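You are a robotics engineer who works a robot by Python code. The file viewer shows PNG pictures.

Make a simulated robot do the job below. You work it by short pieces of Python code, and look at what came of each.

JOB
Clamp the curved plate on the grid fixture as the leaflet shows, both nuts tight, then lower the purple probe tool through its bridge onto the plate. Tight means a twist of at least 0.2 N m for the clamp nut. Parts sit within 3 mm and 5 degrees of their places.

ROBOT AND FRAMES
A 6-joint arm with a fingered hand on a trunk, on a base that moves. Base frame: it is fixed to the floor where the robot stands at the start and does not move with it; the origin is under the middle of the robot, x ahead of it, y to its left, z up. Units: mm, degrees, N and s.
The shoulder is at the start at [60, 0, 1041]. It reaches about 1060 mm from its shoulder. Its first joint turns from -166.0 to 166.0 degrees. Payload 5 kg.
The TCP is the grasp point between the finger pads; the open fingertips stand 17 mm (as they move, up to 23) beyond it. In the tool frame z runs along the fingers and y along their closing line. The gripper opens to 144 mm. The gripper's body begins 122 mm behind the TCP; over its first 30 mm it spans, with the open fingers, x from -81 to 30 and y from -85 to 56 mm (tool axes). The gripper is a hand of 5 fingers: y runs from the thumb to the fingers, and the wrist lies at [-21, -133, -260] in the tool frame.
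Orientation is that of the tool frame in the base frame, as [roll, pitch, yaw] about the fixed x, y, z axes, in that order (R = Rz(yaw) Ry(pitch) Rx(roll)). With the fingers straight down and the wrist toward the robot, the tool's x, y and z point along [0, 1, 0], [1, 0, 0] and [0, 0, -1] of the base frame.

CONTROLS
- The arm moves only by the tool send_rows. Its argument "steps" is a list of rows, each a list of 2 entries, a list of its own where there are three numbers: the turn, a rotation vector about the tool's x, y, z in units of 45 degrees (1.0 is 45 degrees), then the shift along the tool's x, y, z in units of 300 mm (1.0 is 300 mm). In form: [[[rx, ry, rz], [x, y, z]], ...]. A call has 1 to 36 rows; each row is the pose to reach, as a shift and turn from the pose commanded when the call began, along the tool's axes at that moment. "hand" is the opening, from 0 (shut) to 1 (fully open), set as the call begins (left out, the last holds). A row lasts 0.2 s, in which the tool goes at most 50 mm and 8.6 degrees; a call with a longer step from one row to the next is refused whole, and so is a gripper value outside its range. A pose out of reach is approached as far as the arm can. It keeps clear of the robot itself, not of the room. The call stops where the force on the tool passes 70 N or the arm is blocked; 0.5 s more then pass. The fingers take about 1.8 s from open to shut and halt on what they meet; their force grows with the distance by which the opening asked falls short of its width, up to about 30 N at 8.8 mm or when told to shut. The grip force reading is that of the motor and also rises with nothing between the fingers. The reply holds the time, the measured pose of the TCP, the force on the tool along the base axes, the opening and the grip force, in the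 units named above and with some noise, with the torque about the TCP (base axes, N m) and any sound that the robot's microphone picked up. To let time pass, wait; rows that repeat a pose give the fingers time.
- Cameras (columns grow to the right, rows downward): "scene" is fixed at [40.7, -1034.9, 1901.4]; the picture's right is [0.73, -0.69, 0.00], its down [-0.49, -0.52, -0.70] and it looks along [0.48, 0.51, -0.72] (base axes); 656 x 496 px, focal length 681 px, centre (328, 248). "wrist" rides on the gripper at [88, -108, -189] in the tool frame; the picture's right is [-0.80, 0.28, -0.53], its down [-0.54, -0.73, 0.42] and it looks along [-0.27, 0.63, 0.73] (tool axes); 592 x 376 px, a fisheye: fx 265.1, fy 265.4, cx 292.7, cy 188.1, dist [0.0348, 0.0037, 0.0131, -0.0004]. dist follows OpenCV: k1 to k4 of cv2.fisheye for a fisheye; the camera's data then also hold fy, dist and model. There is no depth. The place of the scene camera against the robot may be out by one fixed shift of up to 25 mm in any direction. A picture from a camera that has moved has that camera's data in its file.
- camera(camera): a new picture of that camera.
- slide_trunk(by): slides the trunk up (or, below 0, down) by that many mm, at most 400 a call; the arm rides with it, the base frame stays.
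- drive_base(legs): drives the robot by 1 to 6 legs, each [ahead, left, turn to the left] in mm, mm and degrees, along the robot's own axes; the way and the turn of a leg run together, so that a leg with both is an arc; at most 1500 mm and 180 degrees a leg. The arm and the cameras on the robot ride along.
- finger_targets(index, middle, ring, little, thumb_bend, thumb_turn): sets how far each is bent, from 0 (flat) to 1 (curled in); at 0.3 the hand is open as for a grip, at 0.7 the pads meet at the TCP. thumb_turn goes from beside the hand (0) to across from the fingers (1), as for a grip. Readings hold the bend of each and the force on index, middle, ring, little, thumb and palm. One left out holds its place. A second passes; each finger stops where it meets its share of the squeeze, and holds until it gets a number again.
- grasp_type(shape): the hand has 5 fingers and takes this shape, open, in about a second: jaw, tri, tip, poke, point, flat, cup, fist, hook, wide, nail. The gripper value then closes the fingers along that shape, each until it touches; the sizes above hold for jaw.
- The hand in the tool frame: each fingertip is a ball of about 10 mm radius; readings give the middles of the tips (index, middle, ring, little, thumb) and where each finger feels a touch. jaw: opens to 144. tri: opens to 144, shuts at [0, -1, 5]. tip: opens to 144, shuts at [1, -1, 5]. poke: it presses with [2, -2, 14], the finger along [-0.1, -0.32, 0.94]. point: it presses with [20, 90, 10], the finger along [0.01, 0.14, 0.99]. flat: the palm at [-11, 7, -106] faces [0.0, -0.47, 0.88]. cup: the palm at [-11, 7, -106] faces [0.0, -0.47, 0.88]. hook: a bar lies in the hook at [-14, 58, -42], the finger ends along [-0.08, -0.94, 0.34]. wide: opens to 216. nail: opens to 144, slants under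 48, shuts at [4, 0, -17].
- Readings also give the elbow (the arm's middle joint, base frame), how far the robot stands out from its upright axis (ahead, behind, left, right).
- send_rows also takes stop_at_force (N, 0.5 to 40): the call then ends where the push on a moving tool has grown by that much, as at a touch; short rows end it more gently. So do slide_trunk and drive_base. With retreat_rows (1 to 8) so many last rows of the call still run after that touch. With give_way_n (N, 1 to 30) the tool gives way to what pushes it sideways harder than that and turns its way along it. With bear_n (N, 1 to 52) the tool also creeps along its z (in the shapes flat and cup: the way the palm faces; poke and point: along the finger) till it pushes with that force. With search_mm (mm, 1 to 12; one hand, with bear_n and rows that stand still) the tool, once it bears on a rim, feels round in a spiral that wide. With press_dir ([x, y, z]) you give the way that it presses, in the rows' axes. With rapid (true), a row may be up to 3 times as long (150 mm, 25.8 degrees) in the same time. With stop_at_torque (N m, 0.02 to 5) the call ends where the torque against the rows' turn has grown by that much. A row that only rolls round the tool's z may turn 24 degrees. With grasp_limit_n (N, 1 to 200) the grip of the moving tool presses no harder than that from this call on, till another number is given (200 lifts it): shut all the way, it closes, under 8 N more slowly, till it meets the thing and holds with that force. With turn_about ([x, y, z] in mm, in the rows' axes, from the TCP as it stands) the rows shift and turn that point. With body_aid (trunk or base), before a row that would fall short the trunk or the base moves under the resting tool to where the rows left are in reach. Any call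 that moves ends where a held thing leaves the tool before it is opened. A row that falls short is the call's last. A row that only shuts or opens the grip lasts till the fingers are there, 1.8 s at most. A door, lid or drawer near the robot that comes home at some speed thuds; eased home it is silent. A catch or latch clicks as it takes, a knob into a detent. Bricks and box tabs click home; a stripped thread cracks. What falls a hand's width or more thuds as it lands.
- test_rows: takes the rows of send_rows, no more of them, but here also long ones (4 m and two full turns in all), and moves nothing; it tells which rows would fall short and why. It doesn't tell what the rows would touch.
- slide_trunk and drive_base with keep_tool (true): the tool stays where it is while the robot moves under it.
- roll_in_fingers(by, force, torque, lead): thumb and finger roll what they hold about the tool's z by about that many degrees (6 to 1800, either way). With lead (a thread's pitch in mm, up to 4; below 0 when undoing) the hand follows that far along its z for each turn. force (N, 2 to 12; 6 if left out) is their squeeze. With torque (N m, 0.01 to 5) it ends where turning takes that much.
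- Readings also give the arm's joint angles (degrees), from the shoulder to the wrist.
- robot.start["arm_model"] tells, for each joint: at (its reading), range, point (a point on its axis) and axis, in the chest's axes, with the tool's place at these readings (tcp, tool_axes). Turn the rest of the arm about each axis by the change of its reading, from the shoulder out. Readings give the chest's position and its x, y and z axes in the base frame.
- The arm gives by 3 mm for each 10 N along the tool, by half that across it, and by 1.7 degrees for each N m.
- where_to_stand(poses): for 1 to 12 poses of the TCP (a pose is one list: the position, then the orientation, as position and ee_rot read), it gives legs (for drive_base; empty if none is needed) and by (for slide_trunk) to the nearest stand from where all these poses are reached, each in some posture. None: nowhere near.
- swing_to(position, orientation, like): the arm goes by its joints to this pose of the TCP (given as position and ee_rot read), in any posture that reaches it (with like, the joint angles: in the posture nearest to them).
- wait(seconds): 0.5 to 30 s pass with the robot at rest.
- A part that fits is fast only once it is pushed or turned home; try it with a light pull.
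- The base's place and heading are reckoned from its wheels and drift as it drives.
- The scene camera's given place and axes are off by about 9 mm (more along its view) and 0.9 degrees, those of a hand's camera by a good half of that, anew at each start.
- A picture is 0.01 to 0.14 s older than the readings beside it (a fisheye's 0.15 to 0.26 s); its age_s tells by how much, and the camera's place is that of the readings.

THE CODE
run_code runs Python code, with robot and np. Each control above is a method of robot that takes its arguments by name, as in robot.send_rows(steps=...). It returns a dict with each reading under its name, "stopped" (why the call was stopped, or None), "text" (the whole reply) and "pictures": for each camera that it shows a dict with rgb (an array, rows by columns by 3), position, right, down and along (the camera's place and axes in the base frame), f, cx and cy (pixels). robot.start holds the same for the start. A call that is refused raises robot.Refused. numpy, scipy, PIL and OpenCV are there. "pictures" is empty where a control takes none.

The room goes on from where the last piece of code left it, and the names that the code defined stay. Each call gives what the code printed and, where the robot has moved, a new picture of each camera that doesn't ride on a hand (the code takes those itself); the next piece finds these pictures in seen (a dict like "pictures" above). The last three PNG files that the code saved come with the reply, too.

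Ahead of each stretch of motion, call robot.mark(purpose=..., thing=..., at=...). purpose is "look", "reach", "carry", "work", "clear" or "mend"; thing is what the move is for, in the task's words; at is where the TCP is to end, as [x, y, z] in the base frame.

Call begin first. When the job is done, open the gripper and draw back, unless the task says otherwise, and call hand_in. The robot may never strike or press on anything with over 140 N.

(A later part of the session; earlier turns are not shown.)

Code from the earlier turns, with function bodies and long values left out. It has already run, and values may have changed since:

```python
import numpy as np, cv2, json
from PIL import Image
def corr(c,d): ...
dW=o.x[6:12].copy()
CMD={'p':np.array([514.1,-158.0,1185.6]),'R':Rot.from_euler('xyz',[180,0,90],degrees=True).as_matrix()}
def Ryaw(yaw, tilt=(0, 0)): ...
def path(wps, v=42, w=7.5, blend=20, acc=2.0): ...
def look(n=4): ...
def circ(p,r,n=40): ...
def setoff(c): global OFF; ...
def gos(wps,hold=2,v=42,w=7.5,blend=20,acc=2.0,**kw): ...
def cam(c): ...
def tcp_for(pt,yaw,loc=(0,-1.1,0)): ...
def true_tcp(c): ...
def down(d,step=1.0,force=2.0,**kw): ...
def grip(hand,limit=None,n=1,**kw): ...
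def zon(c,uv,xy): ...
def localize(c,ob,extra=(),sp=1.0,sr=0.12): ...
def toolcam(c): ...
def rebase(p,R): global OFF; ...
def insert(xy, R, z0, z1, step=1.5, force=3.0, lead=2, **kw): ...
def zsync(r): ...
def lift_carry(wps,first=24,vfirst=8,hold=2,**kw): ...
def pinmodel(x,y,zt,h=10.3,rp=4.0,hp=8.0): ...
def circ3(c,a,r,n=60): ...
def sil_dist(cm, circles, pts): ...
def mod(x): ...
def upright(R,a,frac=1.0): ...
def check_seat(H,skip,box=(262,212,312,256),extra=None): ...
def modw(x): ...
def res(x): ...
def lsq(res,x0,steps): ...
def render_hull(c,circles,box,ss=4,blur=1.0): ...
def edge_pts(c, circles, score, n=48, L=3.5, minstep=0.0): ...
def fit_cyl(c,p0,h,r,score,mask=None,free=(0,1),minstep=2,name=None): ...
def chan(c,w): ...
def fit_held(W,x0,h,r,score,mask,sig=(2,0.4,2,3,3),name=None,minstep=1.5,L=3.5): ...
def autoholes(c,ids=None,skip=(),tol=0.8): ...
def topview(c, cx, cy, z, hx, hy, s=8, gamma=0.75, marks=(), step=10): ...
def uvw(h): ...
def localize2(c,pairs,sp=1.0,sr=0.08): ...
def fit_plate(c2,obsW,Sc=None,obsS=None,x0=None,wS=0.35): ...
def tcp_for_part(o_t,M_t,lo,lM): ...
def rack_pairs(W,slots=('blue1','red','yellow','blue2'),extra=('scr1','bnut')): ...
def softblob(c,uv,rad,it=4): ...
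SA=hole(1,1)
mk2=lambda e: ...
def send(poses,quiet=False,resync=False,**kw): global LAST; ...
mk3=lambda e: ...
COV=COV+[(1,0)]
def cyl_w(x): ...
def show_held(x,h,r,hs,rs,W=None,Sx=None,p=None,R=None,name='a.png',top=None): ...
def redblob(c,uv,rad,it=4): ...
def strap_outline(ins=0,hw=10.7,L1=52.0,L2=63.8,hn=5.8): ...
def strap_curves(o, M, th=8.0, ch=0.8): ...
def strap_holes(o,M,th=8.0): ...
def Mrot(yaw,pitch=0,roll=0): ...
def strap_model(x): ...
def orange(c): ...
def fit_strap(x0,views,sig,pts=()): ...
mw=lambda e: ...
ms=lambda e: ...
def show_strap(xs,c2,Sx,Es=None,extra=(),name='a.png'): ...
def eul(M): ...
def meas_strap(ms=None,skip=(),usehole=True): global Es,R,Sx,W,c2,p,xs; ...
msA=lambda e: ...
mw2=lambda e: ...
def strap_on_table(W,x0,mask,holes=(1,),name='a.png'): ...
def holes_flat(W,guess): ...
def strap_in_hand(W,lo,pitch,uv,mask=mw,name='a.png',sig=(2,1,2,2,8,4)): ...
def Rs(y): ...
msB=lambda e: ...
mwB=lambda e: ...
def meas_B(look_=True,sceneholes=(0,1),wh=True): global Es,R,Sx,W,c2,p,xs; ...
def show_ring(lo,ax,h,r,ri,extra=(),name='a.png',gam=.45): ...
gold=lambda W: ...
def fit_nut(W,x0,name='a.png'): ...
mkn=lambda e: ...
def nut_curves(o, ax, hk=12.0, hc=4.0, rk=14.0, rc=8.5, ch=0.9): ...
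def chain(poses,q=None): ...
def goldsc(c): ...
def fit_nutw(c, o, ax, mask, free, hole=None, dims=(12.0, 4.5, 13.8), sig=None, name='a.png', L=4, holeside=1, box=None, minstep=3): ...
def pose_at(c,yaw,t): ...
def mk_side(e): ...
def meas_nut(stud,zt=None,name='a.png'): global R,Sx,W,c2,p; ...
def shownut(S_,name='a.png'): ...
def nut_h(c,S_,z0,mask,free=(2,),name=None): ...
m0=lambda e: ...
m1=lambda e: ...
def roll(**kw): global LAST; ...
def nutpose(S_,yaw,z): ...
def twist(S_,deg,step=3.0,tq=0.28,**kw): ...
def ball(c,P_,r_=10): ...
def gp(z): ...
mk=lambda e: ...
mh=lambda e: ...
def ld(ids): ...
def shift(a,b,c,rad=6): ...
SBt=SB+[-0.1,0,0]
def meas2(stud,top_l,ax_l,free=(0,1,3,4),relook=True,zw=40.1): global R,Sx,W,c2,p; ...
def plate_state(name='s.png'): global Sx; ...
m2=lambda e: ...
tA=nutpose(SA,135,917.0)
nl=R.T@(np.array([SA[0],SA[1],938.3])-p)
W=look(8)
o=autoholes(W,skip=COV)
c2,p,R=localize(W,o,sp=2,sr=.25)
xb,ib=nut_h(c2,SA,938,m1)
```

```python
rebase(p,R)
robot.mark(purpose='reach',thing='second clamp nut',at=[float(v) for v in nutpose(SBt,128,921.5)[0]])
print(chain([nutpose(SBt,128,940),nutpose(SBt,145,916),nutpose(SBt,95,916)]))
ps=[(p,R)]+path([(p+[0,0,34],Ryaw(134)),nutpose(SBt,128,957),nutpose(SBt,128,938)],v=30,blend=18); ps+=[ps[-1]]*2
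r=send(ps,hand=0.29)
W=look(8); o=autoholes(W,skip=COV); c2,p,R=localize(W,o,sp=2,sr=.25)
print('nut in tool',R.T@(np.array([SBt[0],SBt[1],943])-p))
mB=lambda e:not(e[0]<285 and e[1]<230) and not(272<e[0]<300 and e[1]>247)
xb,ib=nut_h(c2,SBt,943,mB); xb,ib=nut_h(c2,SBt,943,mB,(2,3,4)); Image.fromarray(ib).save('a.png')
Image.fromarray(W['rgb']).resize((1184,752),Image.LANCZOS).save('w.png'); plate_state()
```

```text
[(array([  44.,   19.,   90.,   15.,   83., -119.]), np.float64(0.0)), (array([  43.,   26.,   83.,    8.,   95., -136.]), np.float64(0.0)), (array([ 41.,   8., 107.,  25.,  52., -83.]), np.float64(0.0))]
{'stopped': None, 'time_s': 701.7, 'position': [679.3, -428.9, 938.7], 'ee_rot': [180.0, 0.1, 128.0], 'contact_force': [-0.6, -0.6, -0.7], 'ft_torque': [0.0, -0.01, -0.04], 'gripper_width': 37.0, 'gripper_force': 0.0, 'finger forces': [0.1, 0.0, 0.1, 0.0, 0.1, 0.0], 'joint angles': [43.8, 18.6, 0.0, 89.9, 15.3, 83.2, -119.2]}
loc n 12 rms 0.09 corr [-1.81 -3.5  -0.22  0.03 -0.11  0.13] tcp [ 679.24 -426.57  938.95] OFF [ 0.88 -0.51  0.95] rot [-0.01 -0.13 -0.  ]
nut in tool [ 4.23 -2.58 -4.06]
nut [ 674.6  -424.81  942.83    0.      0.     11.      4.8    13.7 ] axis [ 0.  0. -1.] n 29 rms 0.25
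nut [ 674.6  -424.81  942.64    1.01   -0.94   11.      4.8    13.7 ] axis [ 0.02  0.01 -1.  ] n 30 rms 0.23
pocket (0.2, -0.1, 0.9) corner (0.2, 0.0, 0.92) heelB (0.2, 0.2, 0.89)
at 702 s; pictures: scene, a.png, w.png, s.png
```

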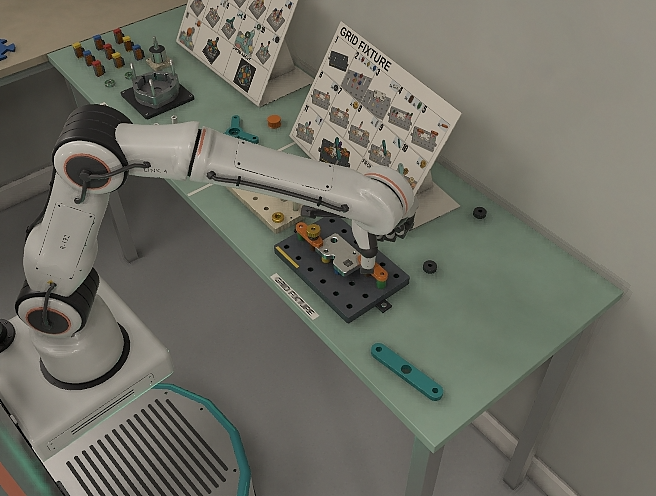

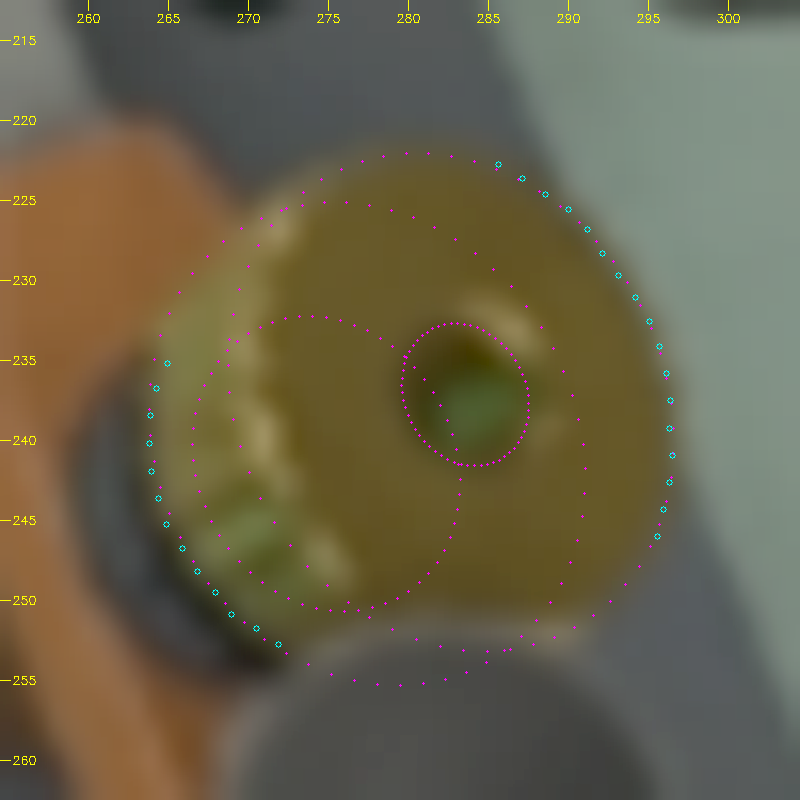

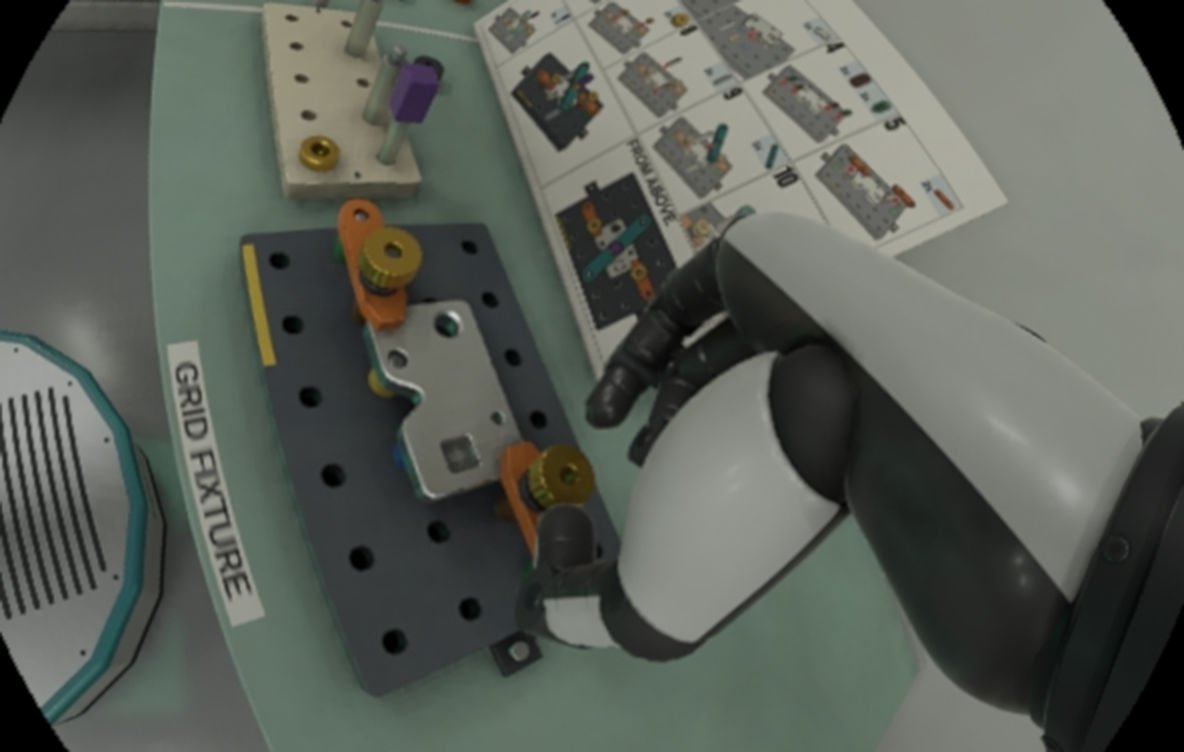

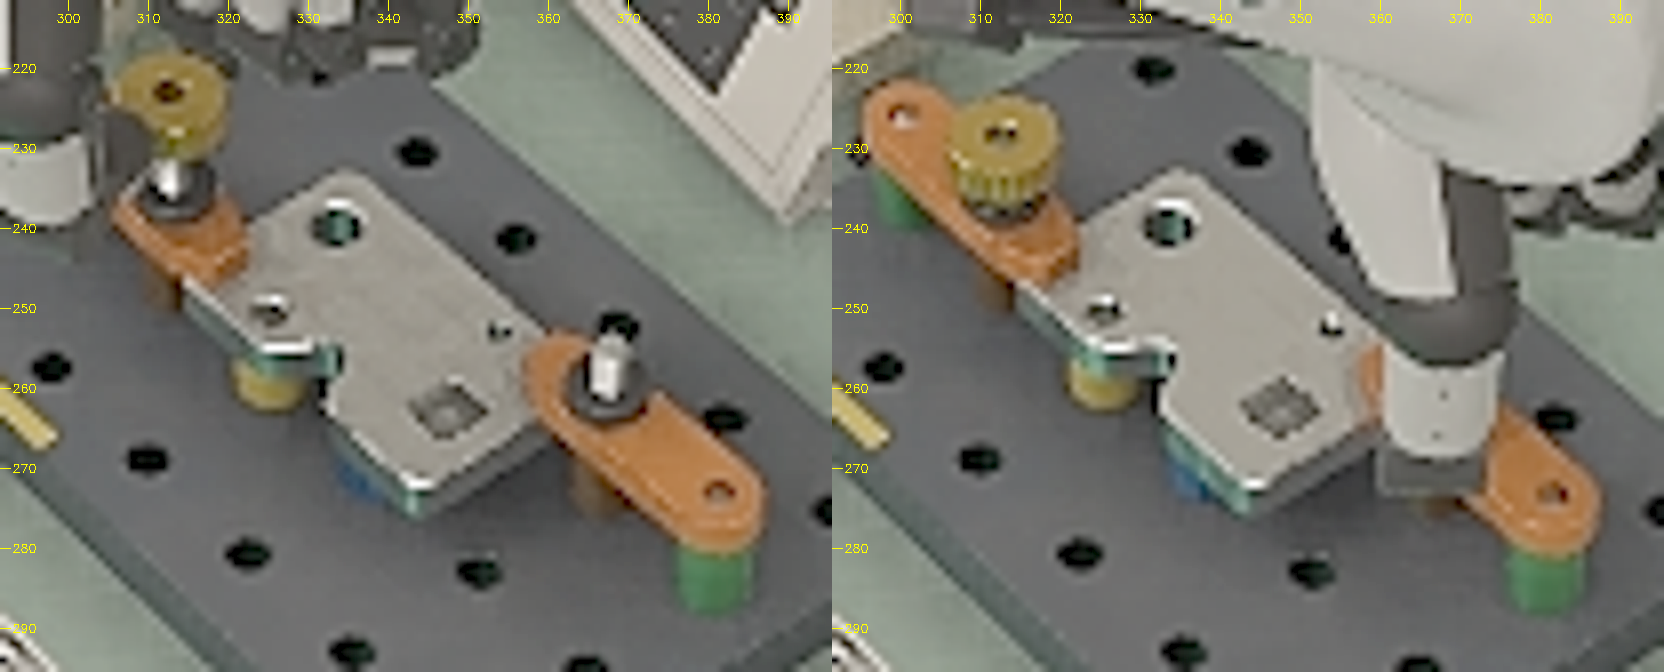

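```python
rebase(p,R); tB=nutpose(SBt,128,921.0)
r=gos([(tB[0]+[0,0,9],tB[1]),tB],hold=2,v=10,blend=5,hand=0.25)
W=look(8); o=autoholes(W,skip=COV); c2,p,R=localize(W,o,sp=2,sr=.25)
nl=R.T@(np.array([SBt[0],SBt[1],942.8])-p); print('nut in tool',nl)
if abs(nl[0]-3.3)<1.3 and abs(nl[1]+2.2)<1.8:
    robot.mark(purpose='work',thing='second clamp nut',at=[float(p[0]),float(p[1]),916.0])
    r=roll(by=1800,force=7,torque=0.08,lead=1.4)
    plate_state()
    W=look(8); o=autoholes(W,skip=COV); c2,p,R=localize(W,o,sp=2,sr=.25)
    print('nut in tool',R.T@(np.array([SBt[0],SBt[1],939])-p))
    xb,ib=nut_h(c2,SBt,p[2]+21.5,m1); Image.fromarray(ib).save('a.png')
```

```text
{'stopped': None, 'time_s': 703.0, 'position': [675.8, -430.7, 921.9], 'ee_rot': [180.0, 0.1, 128.0], 'contact_force': [0.1, -0.2, 0.0], 'ft_torque': [0.01, 0.01, -0.04], 'gripper_width': 37.8, 'gripper_force': 0.0, 'finger forces': [0.1, 0.0, 0.1, 0.1, 0.0, 0.1], 'joint angles': [44.0, 19.1, 0.0, 91.7, 16.6, 81.1, -120.1]}
loc n 12 rms 0.09 corr [-2.55 -1.97 -1.23 -0.12 -0.    0.04] tcp [ 676.86 -426.9   922.1 ] OFF [-1.51 -0.85  1.1 ] rot [ 0.04 -0.22  0.02]
nut in tool [  2.96  -0.51 -20.71]
time_s: 763.0
position: [676.8, -430.6, 916.9]
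ee_rot: [180.0, 0.0, 128.0]
contact_force: [0.0, -0.8, 0.3]
mean force: [1.64, 0.98, -0.1]
ft_torque: [0.03, -0.02, -0.05]
gripper_width: 31.2
gripper_force: 0.0
shape: nail
bend: [0.71, 0.95, 0.97, 0.98, 0.48, 1.0]
finger forces: [0.0, 0.0, 0.0, 0.0, 0.0, 0.0]
fingertips: [[4.1, 26.4, -16.0], [-12.0, -3.8, -73.6], [-34.8, -7.2, -84.0], [-51.5, -9.9, -92.1], [3.6, -28.0, -17.6]]
joint angles: [44.0, 19.4, 0.0, 91.9, 16.8, 80.8, -120.3]
elbow: [297.7, -255.1, 1292.7]
trunk travel left (down, up): [-380.0, 210.0]
robot x, y, heading: [129.7, -146.7, -0.1]
stands out: [629.0, 319.0, 319.0, 444.0]
chest position: [127.2, -147.3, 971.0]
chest axes: [[1.0, 0.0005, -0.0008], [-0.0005, 1.0, 0.0006], [0.0008, -0.0006, 1.0]]
fingers rolled: 1120.0
strokes: 29
stopped: the twist at the wrist rose to the torque asked for
pocket (0.0, 0.0, 0.94) corner (0.1, 0.0, 0.95) heelB (0.0, 0.2, 0.85)
loc n 12 rms 0.08 corr [-1.67 -2.92 -0.94 -0.07 -0.04  0.02] tcp [ 677.   -427.23  917.51] OFF [0.2  3.37 0.61] rot [ 0.01 -0.09 -0.02]
nut in tool [  3.35  -0.41 -21.5 ]
nut [ 674.6  -424.81  937.74    0.      0.     11.      4.8    13.7 ] axis [ 0.  0. -1.] n 37 rms 0.25
at 763 s; pictures: scene, s.png, a.png
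```

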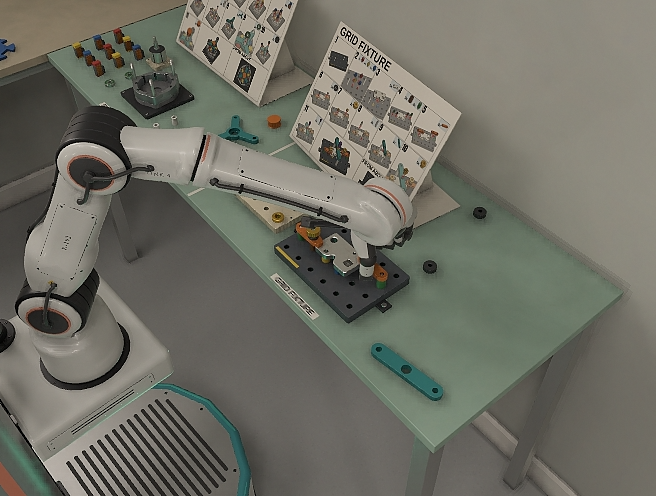

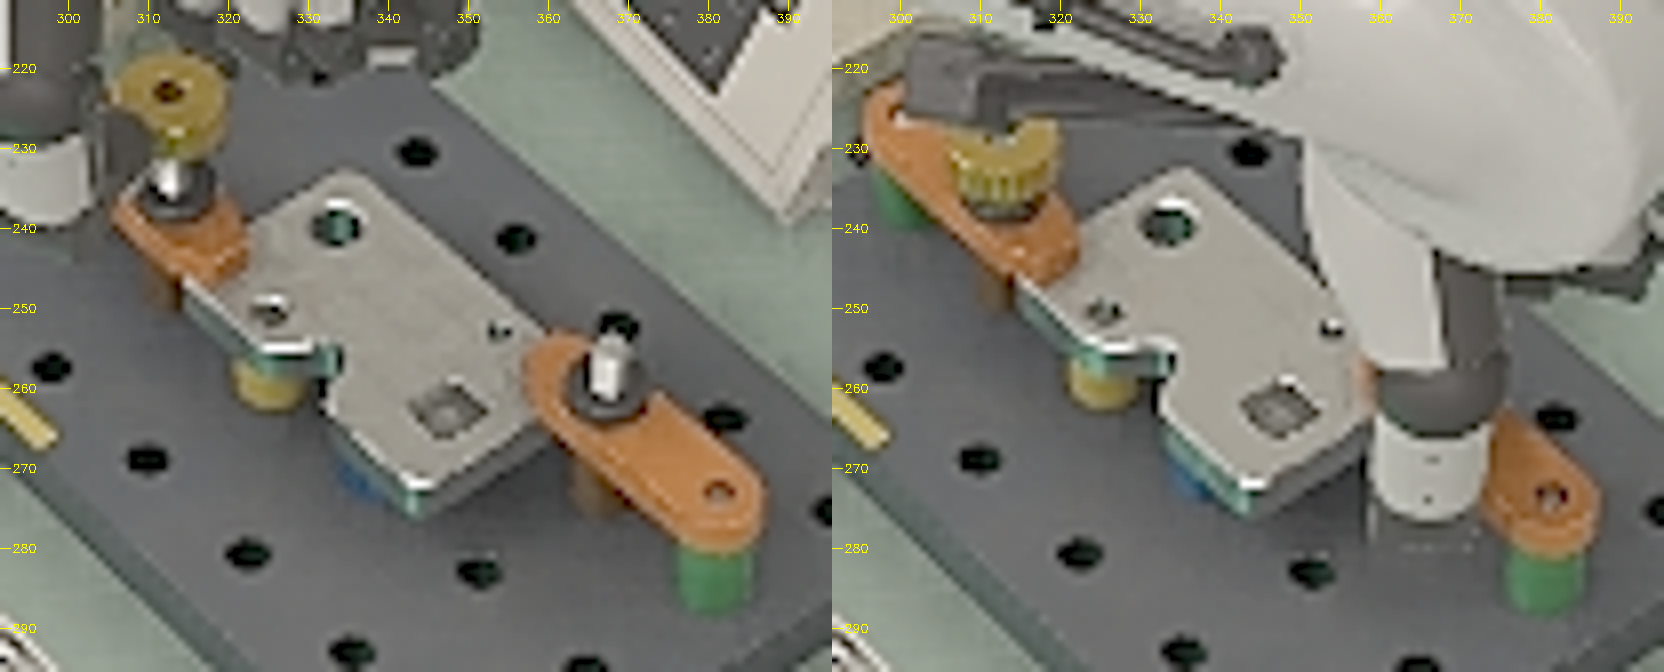

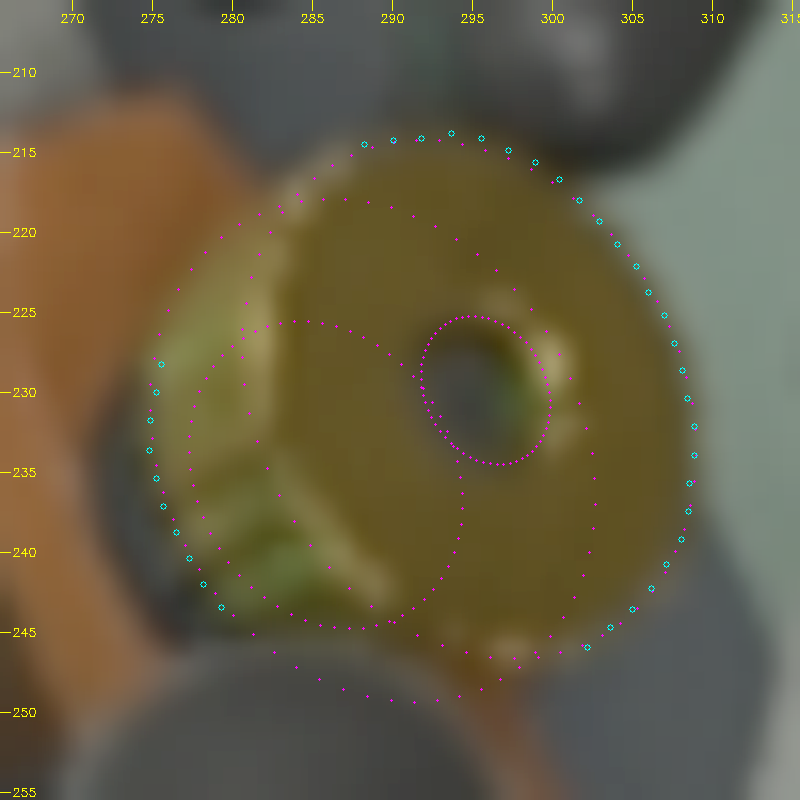

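```python
def loc_now():
    global W,c2,p,R
    W=look(8); o=autoholes(W,skip=COV); c2,p,R=localize(W,o,sp=2.5,sr=.25); return len(o)
def swing(S_,yaw,ztop,first=0):
    tp=nutpose(S_,yaw,ztop-21.7)
    ps=[(CMD['p'].copy(),CMD['R'])]*first+path([tp]); ps+=[ps[-1]]*2
    r=send(ps,hand=0.28,quiet=True); loc_now(); nl=R.T@(np.array([S_[0],S_[1],ztop])-p); print('nut in tool',nl); return nl
def pinch(S_,yaw,ztop,k=0.9):
    rebase(p,R); tp=nutpose(S_,yaw,ztop-21.7); tp=(p+(tp[0]-p)*np.array([k,k,1]),tp[1])
    r=send([tp]*3,hand=0.0,grasp_limit_n=30,quiet=True)
    print({k_:r[k_] for k_ in ('mean force','ft_torque','finger forces','touch','gripper_width') if k_ in r},r['fingertips'][0],r['fingertips'][4])
    loc_now(); print('nut in tool',R.T@(np.array([S_[0],S_[1],ztop])-p)); rebase(p,R)
rebase(p,R); nl=swing(SBt,150,937.7)
```

```text
loc n 12 rms 0.14 corr [-1.83 -2.53  0.66  0.02 -0.08 -0.08] tcp [ 679.18 -424.29  915.26] OFF [ 0.63  0.26 -0.74] rot [-0.3   0.13 -0.07]
nut in tool [  3.76  -2.62 -22.45]
at 765 s; pictures: scene
```

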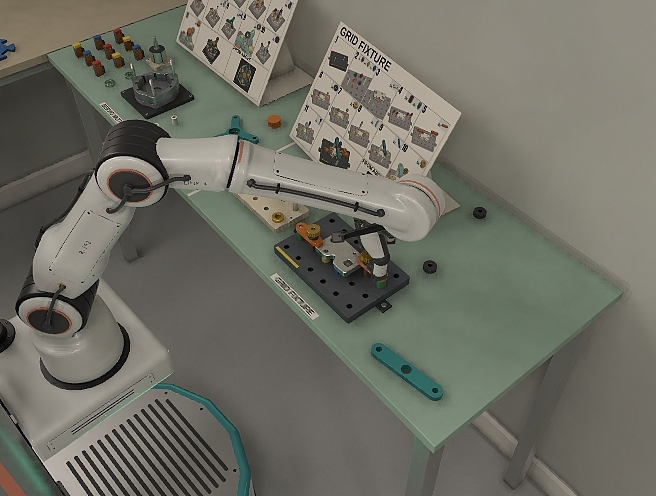

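```python
pinch(SBt,150,937.7,k=0.7)
r=twist(SBt,48,3.0,0.32)
```

```text
{'mean force': [0.2, 0.38, -0.24], 'ft_torque': [-0.04, 0.04, 0.0], 'finger forces': [2.2, 0.1, 0.0, 0.0, 0.0, 0.0], 'touch': [[2.8, 11.4, -15.6], None, None, None, None], 'gripper_width': 21.9} [4.3, 19.4, -15.5] [2.2, -29.7, -17.0]
loc n 11 rms 0.08 corr [-0.92 -2.39  0.38 -0.02  0.03  0.13] tcp [ 679.07 -423.71  916.09] OFF [0.32 0.77 0.09] rot [ 0.3  -0.01  0.08]
nut in tool [  3.31  -3.31 -21.59]
time_s: 770.0
position: [678.8, -427.9, 915.3]
ee_rot: [-179.9, 0.0, 102.4]
contact_force: [1.1, 8.0, 0.0]
ft_torque: [-0.11, -0.02, 0.26]
gripper_width: 18.6
gripper_force: 30.3
shape: nail
bend: [0.73, 1.0, 1.0, 1.0, 0.48, 1.0]
finger forces: [31.3, 0.0, 0.0, 0.0, 25.0, 0.0]
fingertips: [[4.8, 18.1, -16.4], [-12.3, -3.2, -82.5], [-36.2, -5.6, -93.7], [-51.2, -8.6, -99.5], [2.7, -22.4, -17.7]]
touch: [[1.2, 11.7, -16.2], -, -, -, [2.0, -15.0, -18.0]]
joint angles: [42.3, 10.5, 0.0, 104.1, 24.7, 57.9, -92.6]
elbow: [264.0, -215.5, 1311.7]
joints allow a turn about the tool's z of: [30.0, -70.0]
trunk travel left (down, up): [-380.0, 210.0]
robot x, y, heading: [129.7, -146.6, -0.1]
stands out: [626.0, 319.0, 319.0, 393.0]
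chest position: [127.2, -146.2, 970.7]
chest axes: [[1.0, 0.0006, -0.0008], [-0.0006, 1.0, -0.0002], [0.0008, 0.0002, 1.0]]
at 770 s; pictures: scene
```

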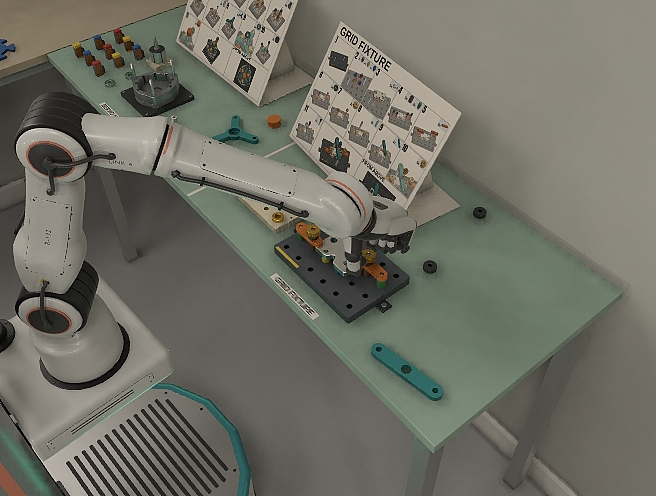

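```python
def nut_torque(S_,n=3):
    loc_now(); out=[]
    for i in range(n):
        r=robot.wait(seconds=0.5); F=np.array(r.get('mean force',r['contact_force'])); d=(S_-p)/1000
        out.append(r['ft_torque'][2]-(d[0]*F[1]-d[1]*F[0])); print(r['ft_torque'],F,round(out[-1],3))
    return np.mean(out)
print(nut_torque(SBt)); plate_state()
```

```text
loc n 4 rms 0.22 corr [-1.56  1.96 -1.71  0.46 -0.54 -1.48] tcp [ 677.27 -425.5   915.3 ] OFF [-1.14  1.9  -0.6 ] rot [ 0.02 -0.36 -2.04]
[-0.1, -0.05, 0.26] [ 1.06  8.46 -0.15] 0.283
[-0.13, -0.03, 0.25] [1.43 8.43 0.31] 0.274
[-0.08, -0.02, 0.22] [1.17 8.51 0.12] 0.244
0.2668047701982363
pocket (5.1, -3.4, 0.47) corner (0.0, 0.0, 0.85) heelB (0.0, 0.3, 0.83)
at 772 s; pictures: scene, s.png
```

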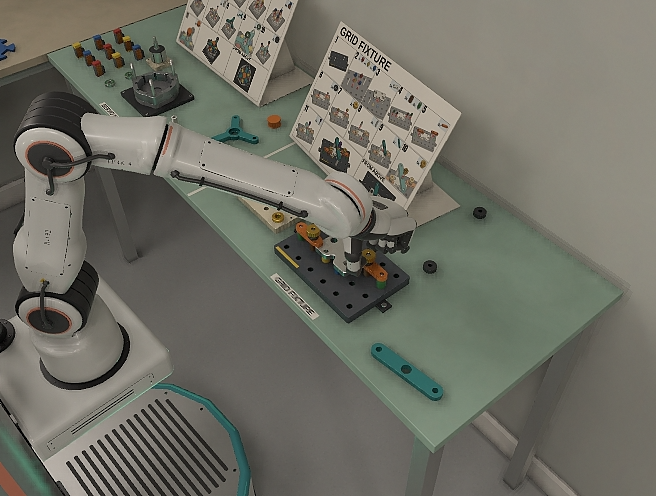

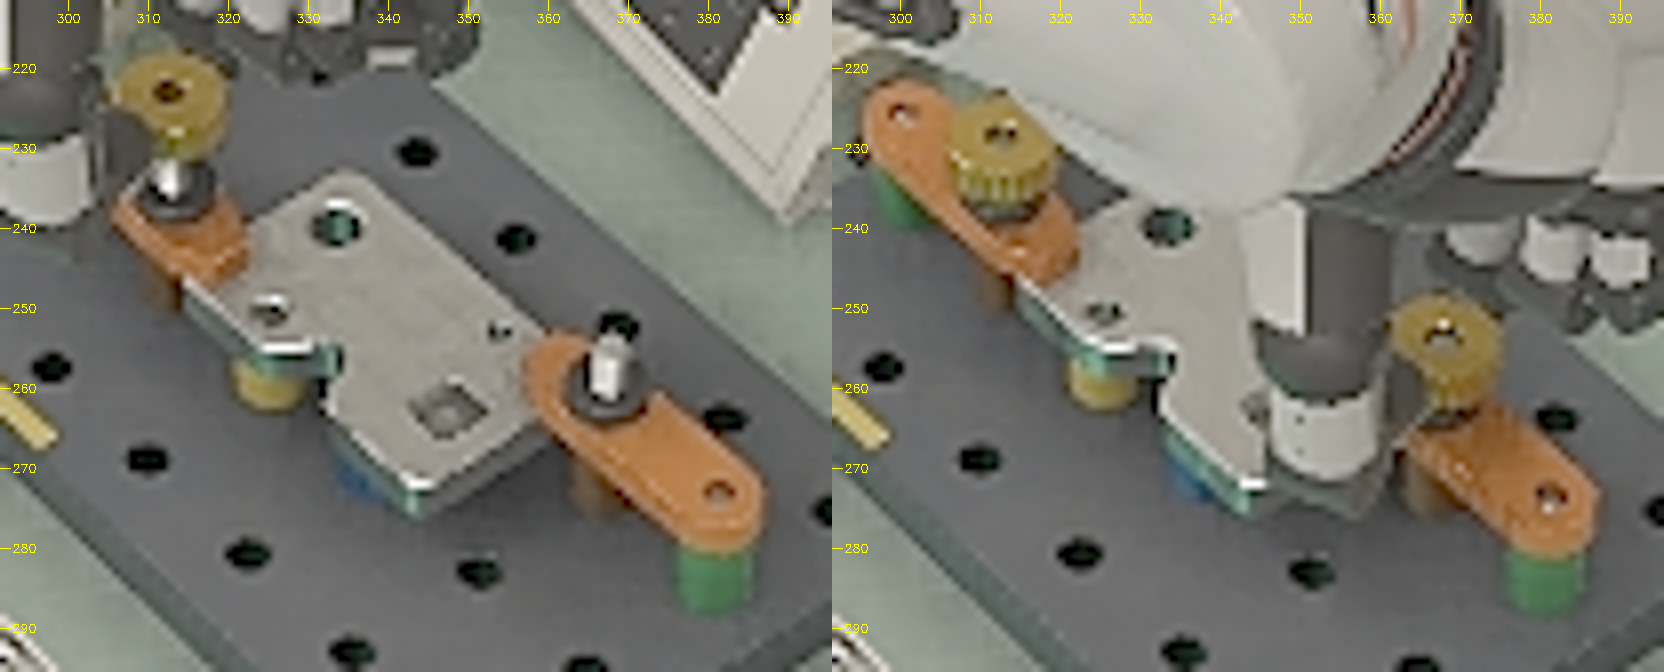

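```python
WOFF=np.array([0.4,3.4,0.2])
def cam(c):
    c2_=corr(c,dW); c2_['position']=c2_['position']+WOFF; return c2_
loc_now(); print('nut in tool',R.T@(np.array([SBt[0],SBt[1],937.5])-p)); rebase(p,R)
robot.mark(purpose='clear',thing='second clamp nut',at=[float(p[0]),float(p[1]),950.])
r=send([(p,R)]*3,hand=0.29,quiet=True); print(r['fingertips'][0],r['fingertips'][4],r['finger forces'])
robot.mark(purpose='reach',thing='first clamp nut',at=[float(v) for v in nutpose(SA,155,916.8)[0]])
r=gos([(p+[0,0,32],Ryaw(108)),nutpose(SA,152,952),nutpose(SA,155,934)],hold=2,v=30,blend=16)
loc_now(); print('nut in tool',R.T@(np.array([SA[0],SA[1],938.4])-p))
xb,ib=nut_h(c2,SA,938.4,mB); Image.fromarray(ib).save('a.png')
Image.fromarray(W['rgb']).resize((1184,752),Image.LANCZOS).save('w.png'); plate_state()
```

```text
loc n 11 rms 0.09 corr [-0.57  1.69 -0.66 -0.15 -0.1  -0.01] tcp [ 677.66 -424.81  915.15] OFF [-0.76  2.58 -0.75] rot [-0.16 -0.08 -0.48]
nut in tool [  0.62  -3.04 -22.34]
[2.1, 30.2, -16.1] [2.0, -31.7, -18.4] [0.0, 0.1, 0.0, 0.0, 0.0, 0.0]
{'stopped': None, 'time_s': 776.8, 'position': [647.1, -308.4, 936.2], 'ee_rot': [-179.8, -0.3, 154.4], 'contact_force': [0.6, -0.1, -0.9], 'ft_torque': [0.0, 0.02, -0.01], 'gripper_width': 42.4, 'gripper_force': 0.0, 'finger forces': [0.0, 0.0, 0.0, 0.0, 0.0, 0.1], 'joint angles': [34.7, 12.5, 0.0, 98.6, 8.9, 94.1, -138.0]}
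loc n 4 rms 0.06 corr [-0.53  1.16 -1.31 -0.07  0.05  0.16] tcp [ 647.29 -303.63  935.18] OFF [ 0.25 -1.89  1.18] rot [-0.05  0.34  0.71]
nut in tool [ 4.34 -0.64 -3.2 ]
nut [ 643.12 -302.33  938.62    0.      0.     11.      4.8    13.7 ] axis [ 0.  0. -1.] n 29 rms 0.27
pocket (0.0, 0.0, 0.97) corner (0.1, 0.0, 0.97) heelB (0.0, 0.3, 0.89)
at 777 s; pictures: scene, a.png, w.png, s.png
```

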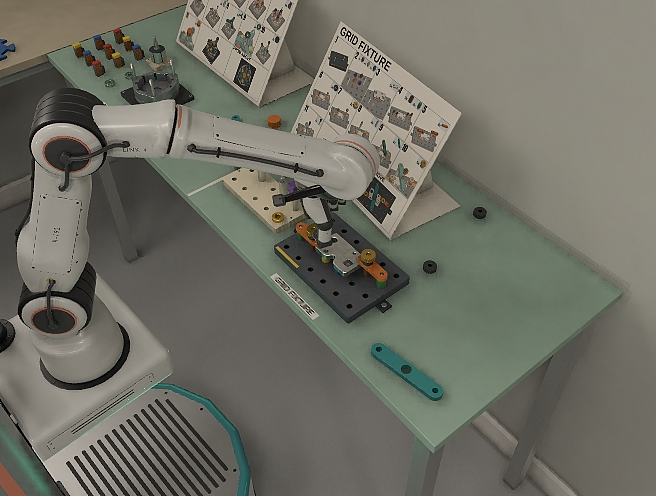

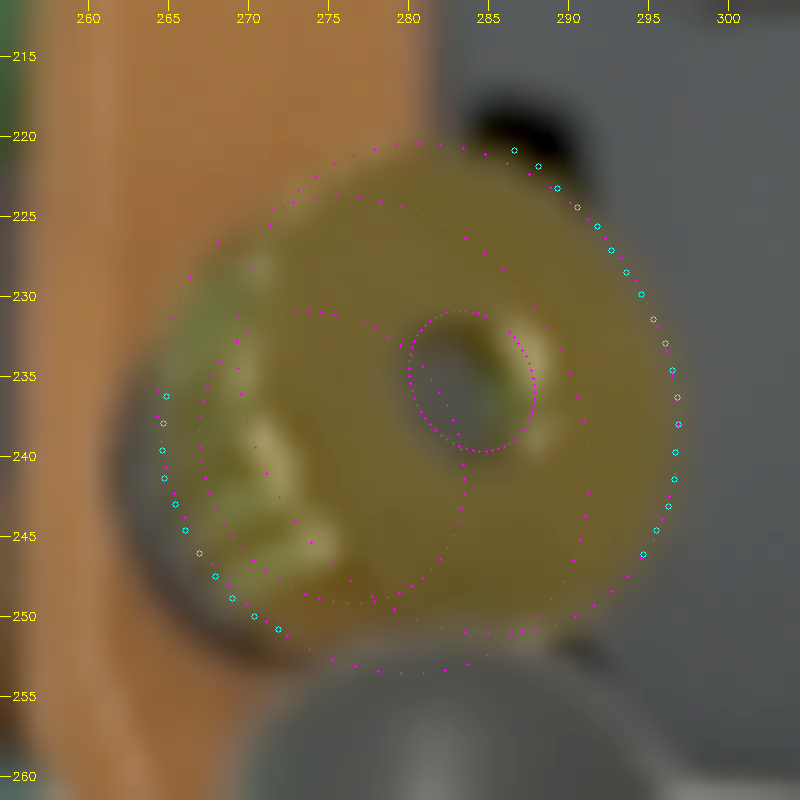

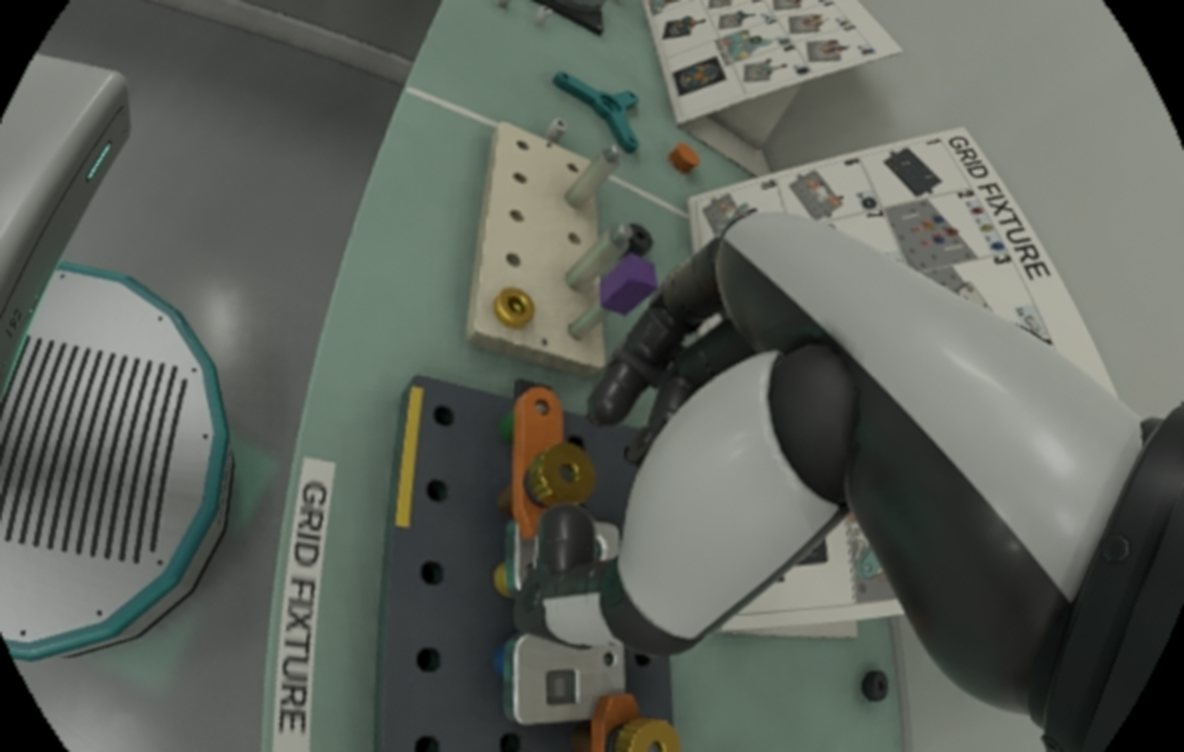

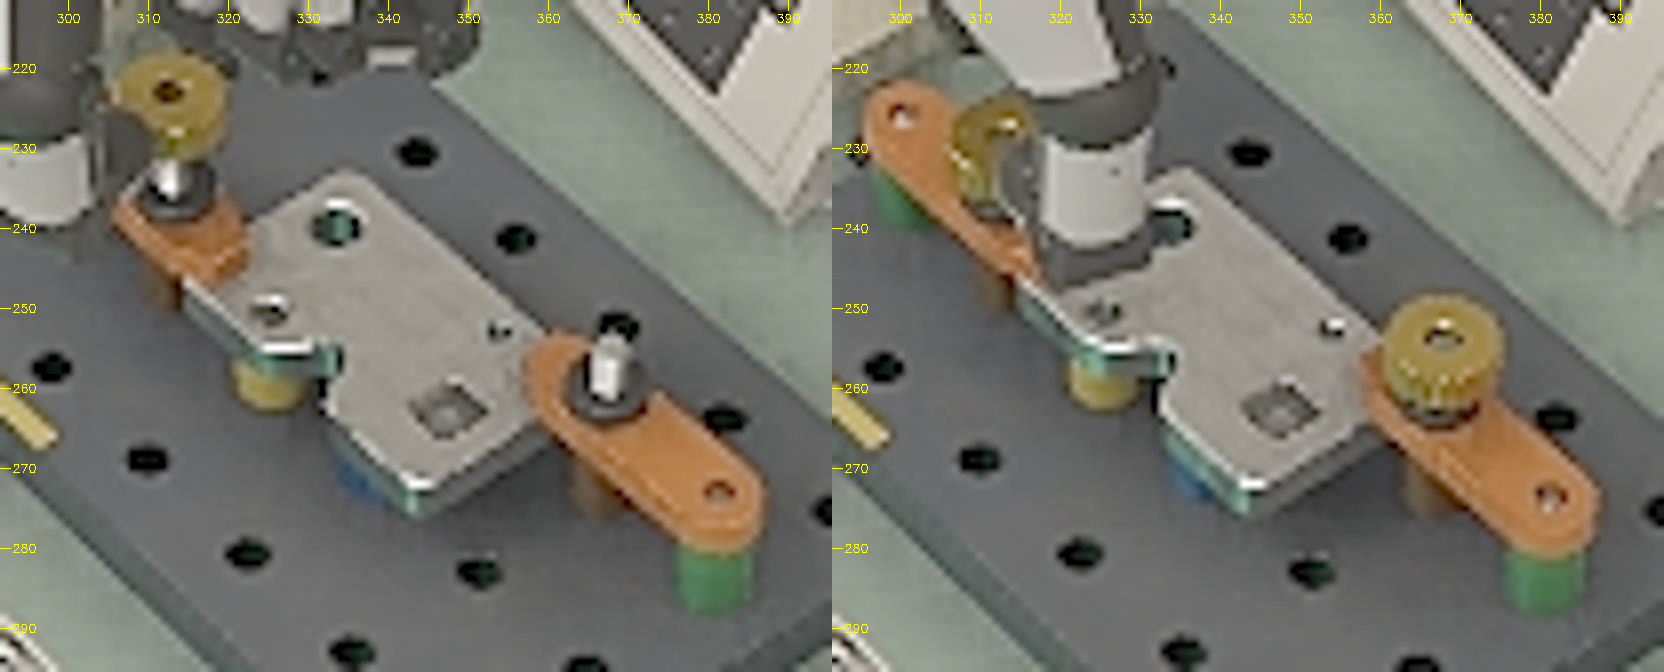

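```python
rebase(p,R); tA=nutpose(SA,155,916.8)
r=gos([(tA[0]+[0,0,9],tA[1]),tA],hold=2,v=10,blend=5,hand=0.25)
loc_now(); nl=R.T@(np.array([SA[0],SA[1],938.5])-p); print('nut in tool',nl)
if abs(nl[0]-3.3)<1.4 and abs(nl[1]+2.0)<2.0:
    robot.mark(purpose='work',thing='first clamp nut',at=[float(p[0]),float(p[1]),916.0])
    r=roll(by=720,force=7,torque=0.08,lead=1.5)
    plate_state(); loc_now()
    print('nut in tool',R.T@(np.array([SA[0],SA[1],937.7])-p))
    xb,ib=nut_h(c2,SA,938,m1); Image.fromarray(ib).save('a.png')
```

```text
{'stopped': None, 'time_s': 778.2, 'position': [646.8, -305.7, 917.3], 'ee_rot': [-179.8, 0.2, 154.9], 'contact_force': [0.1, -1.0, 0.2], 'ft_torque': [-0.03, 0.04, 0.0], 'gripper_width': 35.0, 'gripper_force': 0.0, 'finger forces': [0.0, 0.0, 0.1, 0.0, 0.0, 0.0], 'joint angles': [34.4, 13.2, 0.0, 100.3, 10.4, 91.2, -138.7]}
loc n 4 rms 0.03 corr [-1.16  0.73 -0.1   0.01 -0.04  0.02] tcp [ 647.75 -301.77  916.43] OFF [ 0.71 -0.04 -0.37] rot [ 0.15 -0.17  0.08]
nut in tool [  3.9   -2.52 -22.08]
time_s: 789.7
position: [648.1, -305.7, 916.7]
ee_rot: [-179.8, 0.2, 154.9]
contact_force: [0.0, -0.3, 0.7]
mean force: [0.31, 0.68, -0.04]
ft_torque: [-0.03, 0.01, -0.03]
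gripper_width: 30.2
gripper_force: 0.0
shape: nail
bend: [0.71, 0.95, 0.97, 0.99, 0.48, 1.0]
finger forces: [0.0, 0.0, 0.0, 0.0, 0.1, 0.1]
fingertips: [[4.0, 25.2, -15.6], [-12.7, -3.2, -72.4], [-35.3, -9.3, -84.4], [-52.0, -9.8, -93.2], [2.8, -30.4, -18.5]]
joint angles: [34.4, 13.3, 0.0, 100.4, 10.4, 91.1, -138.8]
elbow: [288.9, -214.4, 1307.9]
trunk travel left (down, up): [-380.0, 210.0]
robot x, y, heading: [129.6, -146.7, -0.1]
stands out: [614.0, 319.0, 319.0, 355.0]
chest position: [127.5, -145.8, 970.0]
chest axes: [[1.0, 0.0005, -0.0008], [-0.0005, 1.0, 0.0003], [0.0008, -0.0003, 1.0]]
fingers rolled: 136.0
strokes: 4
stopped: the twist at the wrist rose to the torque asked for
pocket (0.0, 0.0, 0.96) corner (0.1, 0.0, 0.96) heelB (0.0, 0.3, 0.88)
loc n 5 rms 0.18 corr [ 0.53  0.05  0.45 -0.12 -0.52  0.23] tcp [ 648.15 -302.42  914.61] OFF [ 0.05  3.28 -2.09] rot [0.29 0.44 0.07]
nut in tool [  4.69  -2.26 -23.05]
nut [ 643.12 -302.33  938.08    0.      0.     11.      4.8    13.7 ] axis [ 0.  0. -1.] n 36 rms 0.27
at 790 s; pictures: scene, s.png, a.png
```

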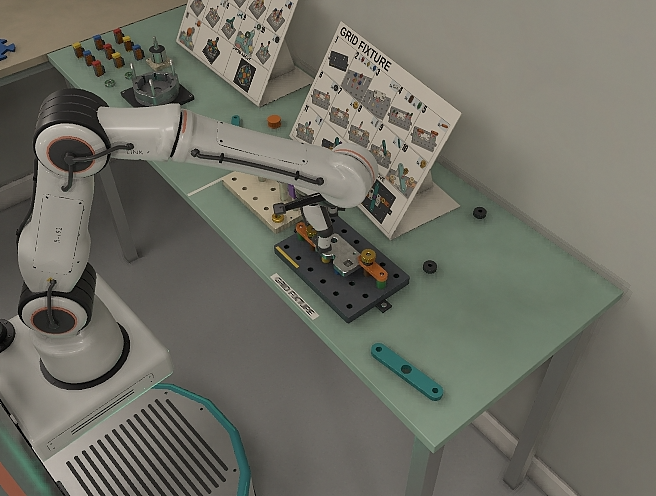

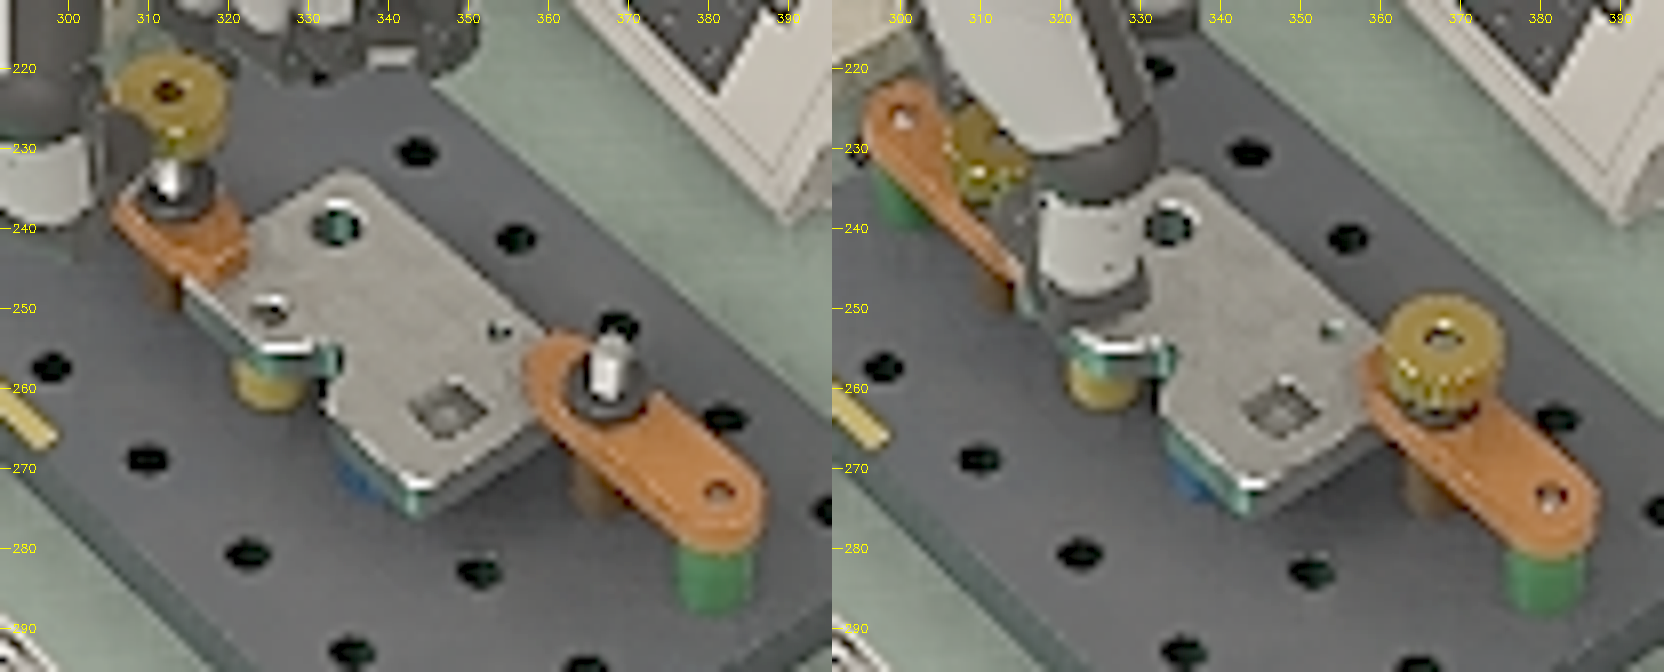

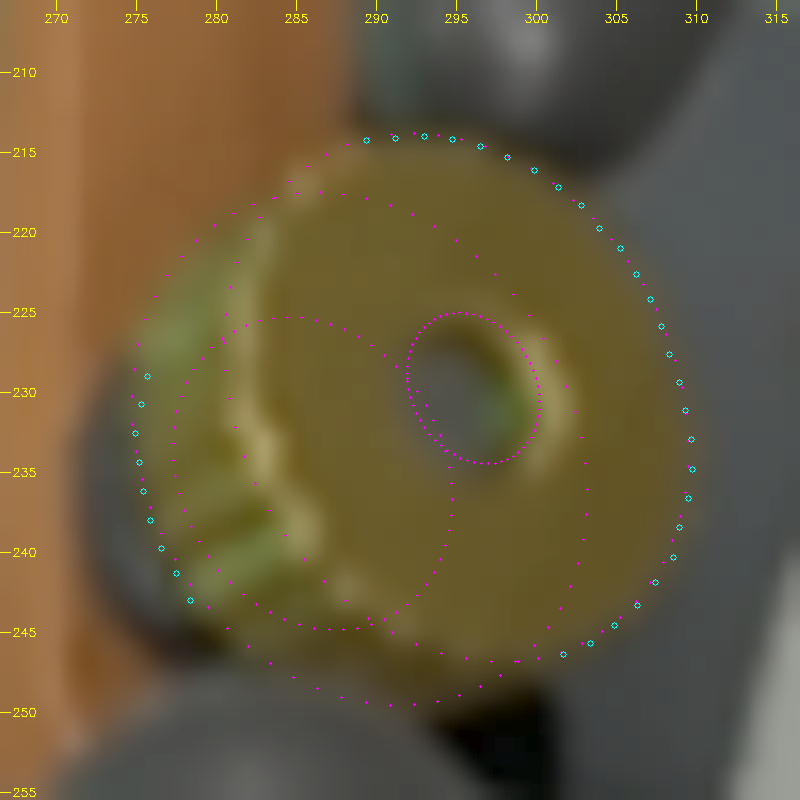

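```python
o=autoholes(W,skip=COV); print(o)
o={k:v for k,v in o.items() if k[0]==0}; c2,p,R=localize(W,o,sp=1.5,sr=.15); print('nut in tool',R.T@(np.array([SA[0],SA[1],937.9])-p)); rebase(p,R)
r=send([(p,R)]*2,hand=0.0,grasp_limit_n=30,quiet=True); print(r['text'][:420])
```

```text
{(0, 0): array([227.86, 200.4 ]), (0, 1): array([223.94, 239.97]), (0, 2): array([220.74, 284.13]), (0, 3): array([218.43, 330.99]), (2, 1): array([298.23, 251.75])}
loc n 4 rms 0.06 corr [-1.37  0.19 -0.45  0.03 -0.09 -0.04] tcp [ 647.72 -302.38  915.34] OFF [-0.38  3.32 -1.36] rot [ 0.01 -0.01 -0.02]
nut in tool [  4.11  -1.99 -22.57]
time_s: 791.2
position: [648.4, -305.5, 916.5]
ee_rot: [-179.8, 0.1, 154.9]
contact_force: [0.8, 0.3, -0.6]
mean force: [0.2, -0.12, 0.19]
ft_torque: [0.02, -0.02, -0.02]
gripper_width: 20.5
gripper_force: 21.0
shape: nail
bend: [0.73, 0.99, 1.0, 1.0, 0.48, 1.0]
finger forces: [17.7, 0.1, 0.1, 0.1, 17.7, 0.0]
fingertips: [[4.8, 19.0, -16.1], [-11.3, -4.9, -79.0], [-35.1, -8.8, -89.4], [-50.7, -8.9, -97.3], [2.9, -22.
at 791 s; pictures: scene
```

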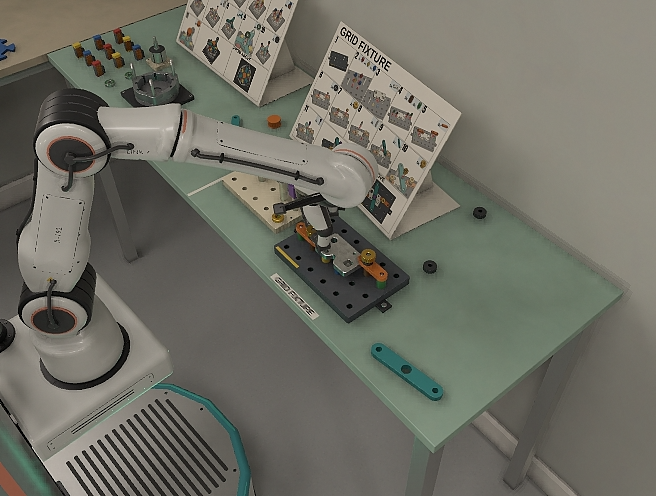

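```python
COV=set(COV)|{(2,1)} if not isinstance(COV,list) else COV+[(2,1)]
r=twist(SA,48,3.0,0.32); plate_state()
```

```text
time_s: 795.0
position: [646.0, -310.5, 913.8]
ee_rot: [-180.0, 0.0, 107.3]
contact_force: [1.3, 1.5, -0.2]
ft_torque: [0.04, -0.05, 0.15]
gripper_width: 20.1
gripper_force: 30.4
shape: nail
bend: [0.73, 1.0, 1.0, 1.0, 0.48, 1.0]
finger forces: [27.2, 0.0, 0.0, 0.0, 25.8, 0.0]
fingertips: [[5.7, 18.6, -15.9], [-12.4, -3.3, -82.8], [-36.6, -5.0, -92.1], [-51.4, -8.0, -100.3], [1.9, -22.3, -18.2]]
touch: [[4.6, 12.2, -15.3], -, -, -, [2.5, -15.2, -17.7]]
joint angles: [33.5, -3.0, 0.0, 119.8, 26.7, 53.0, -89.5]
elbow: [205.2, -156.3, 1324.9]
joints allow a turn about the tool's z of: [20.0, -80.0]
trunk travel left (down, up): [-380.0, 210.0]
robot x, y, heading: [129.6, -146.7, -0.1]
stands out: [595.0, 319.0, 319.0, 319.0]
chest position: [127.3, -145.6, 969.9]
chest axes: [[1.0, 0.0006, -0.0006], [-0.0006, 1.0, 0.0], [0.0006, 0.0, 1.0]]
pocket (0.0, 0.0, 0.92) corner (0.1, 0.0, 0.96) heelB (0.0, 0.3, 0.88)
at 795 s; pictures: scene, s.png
```

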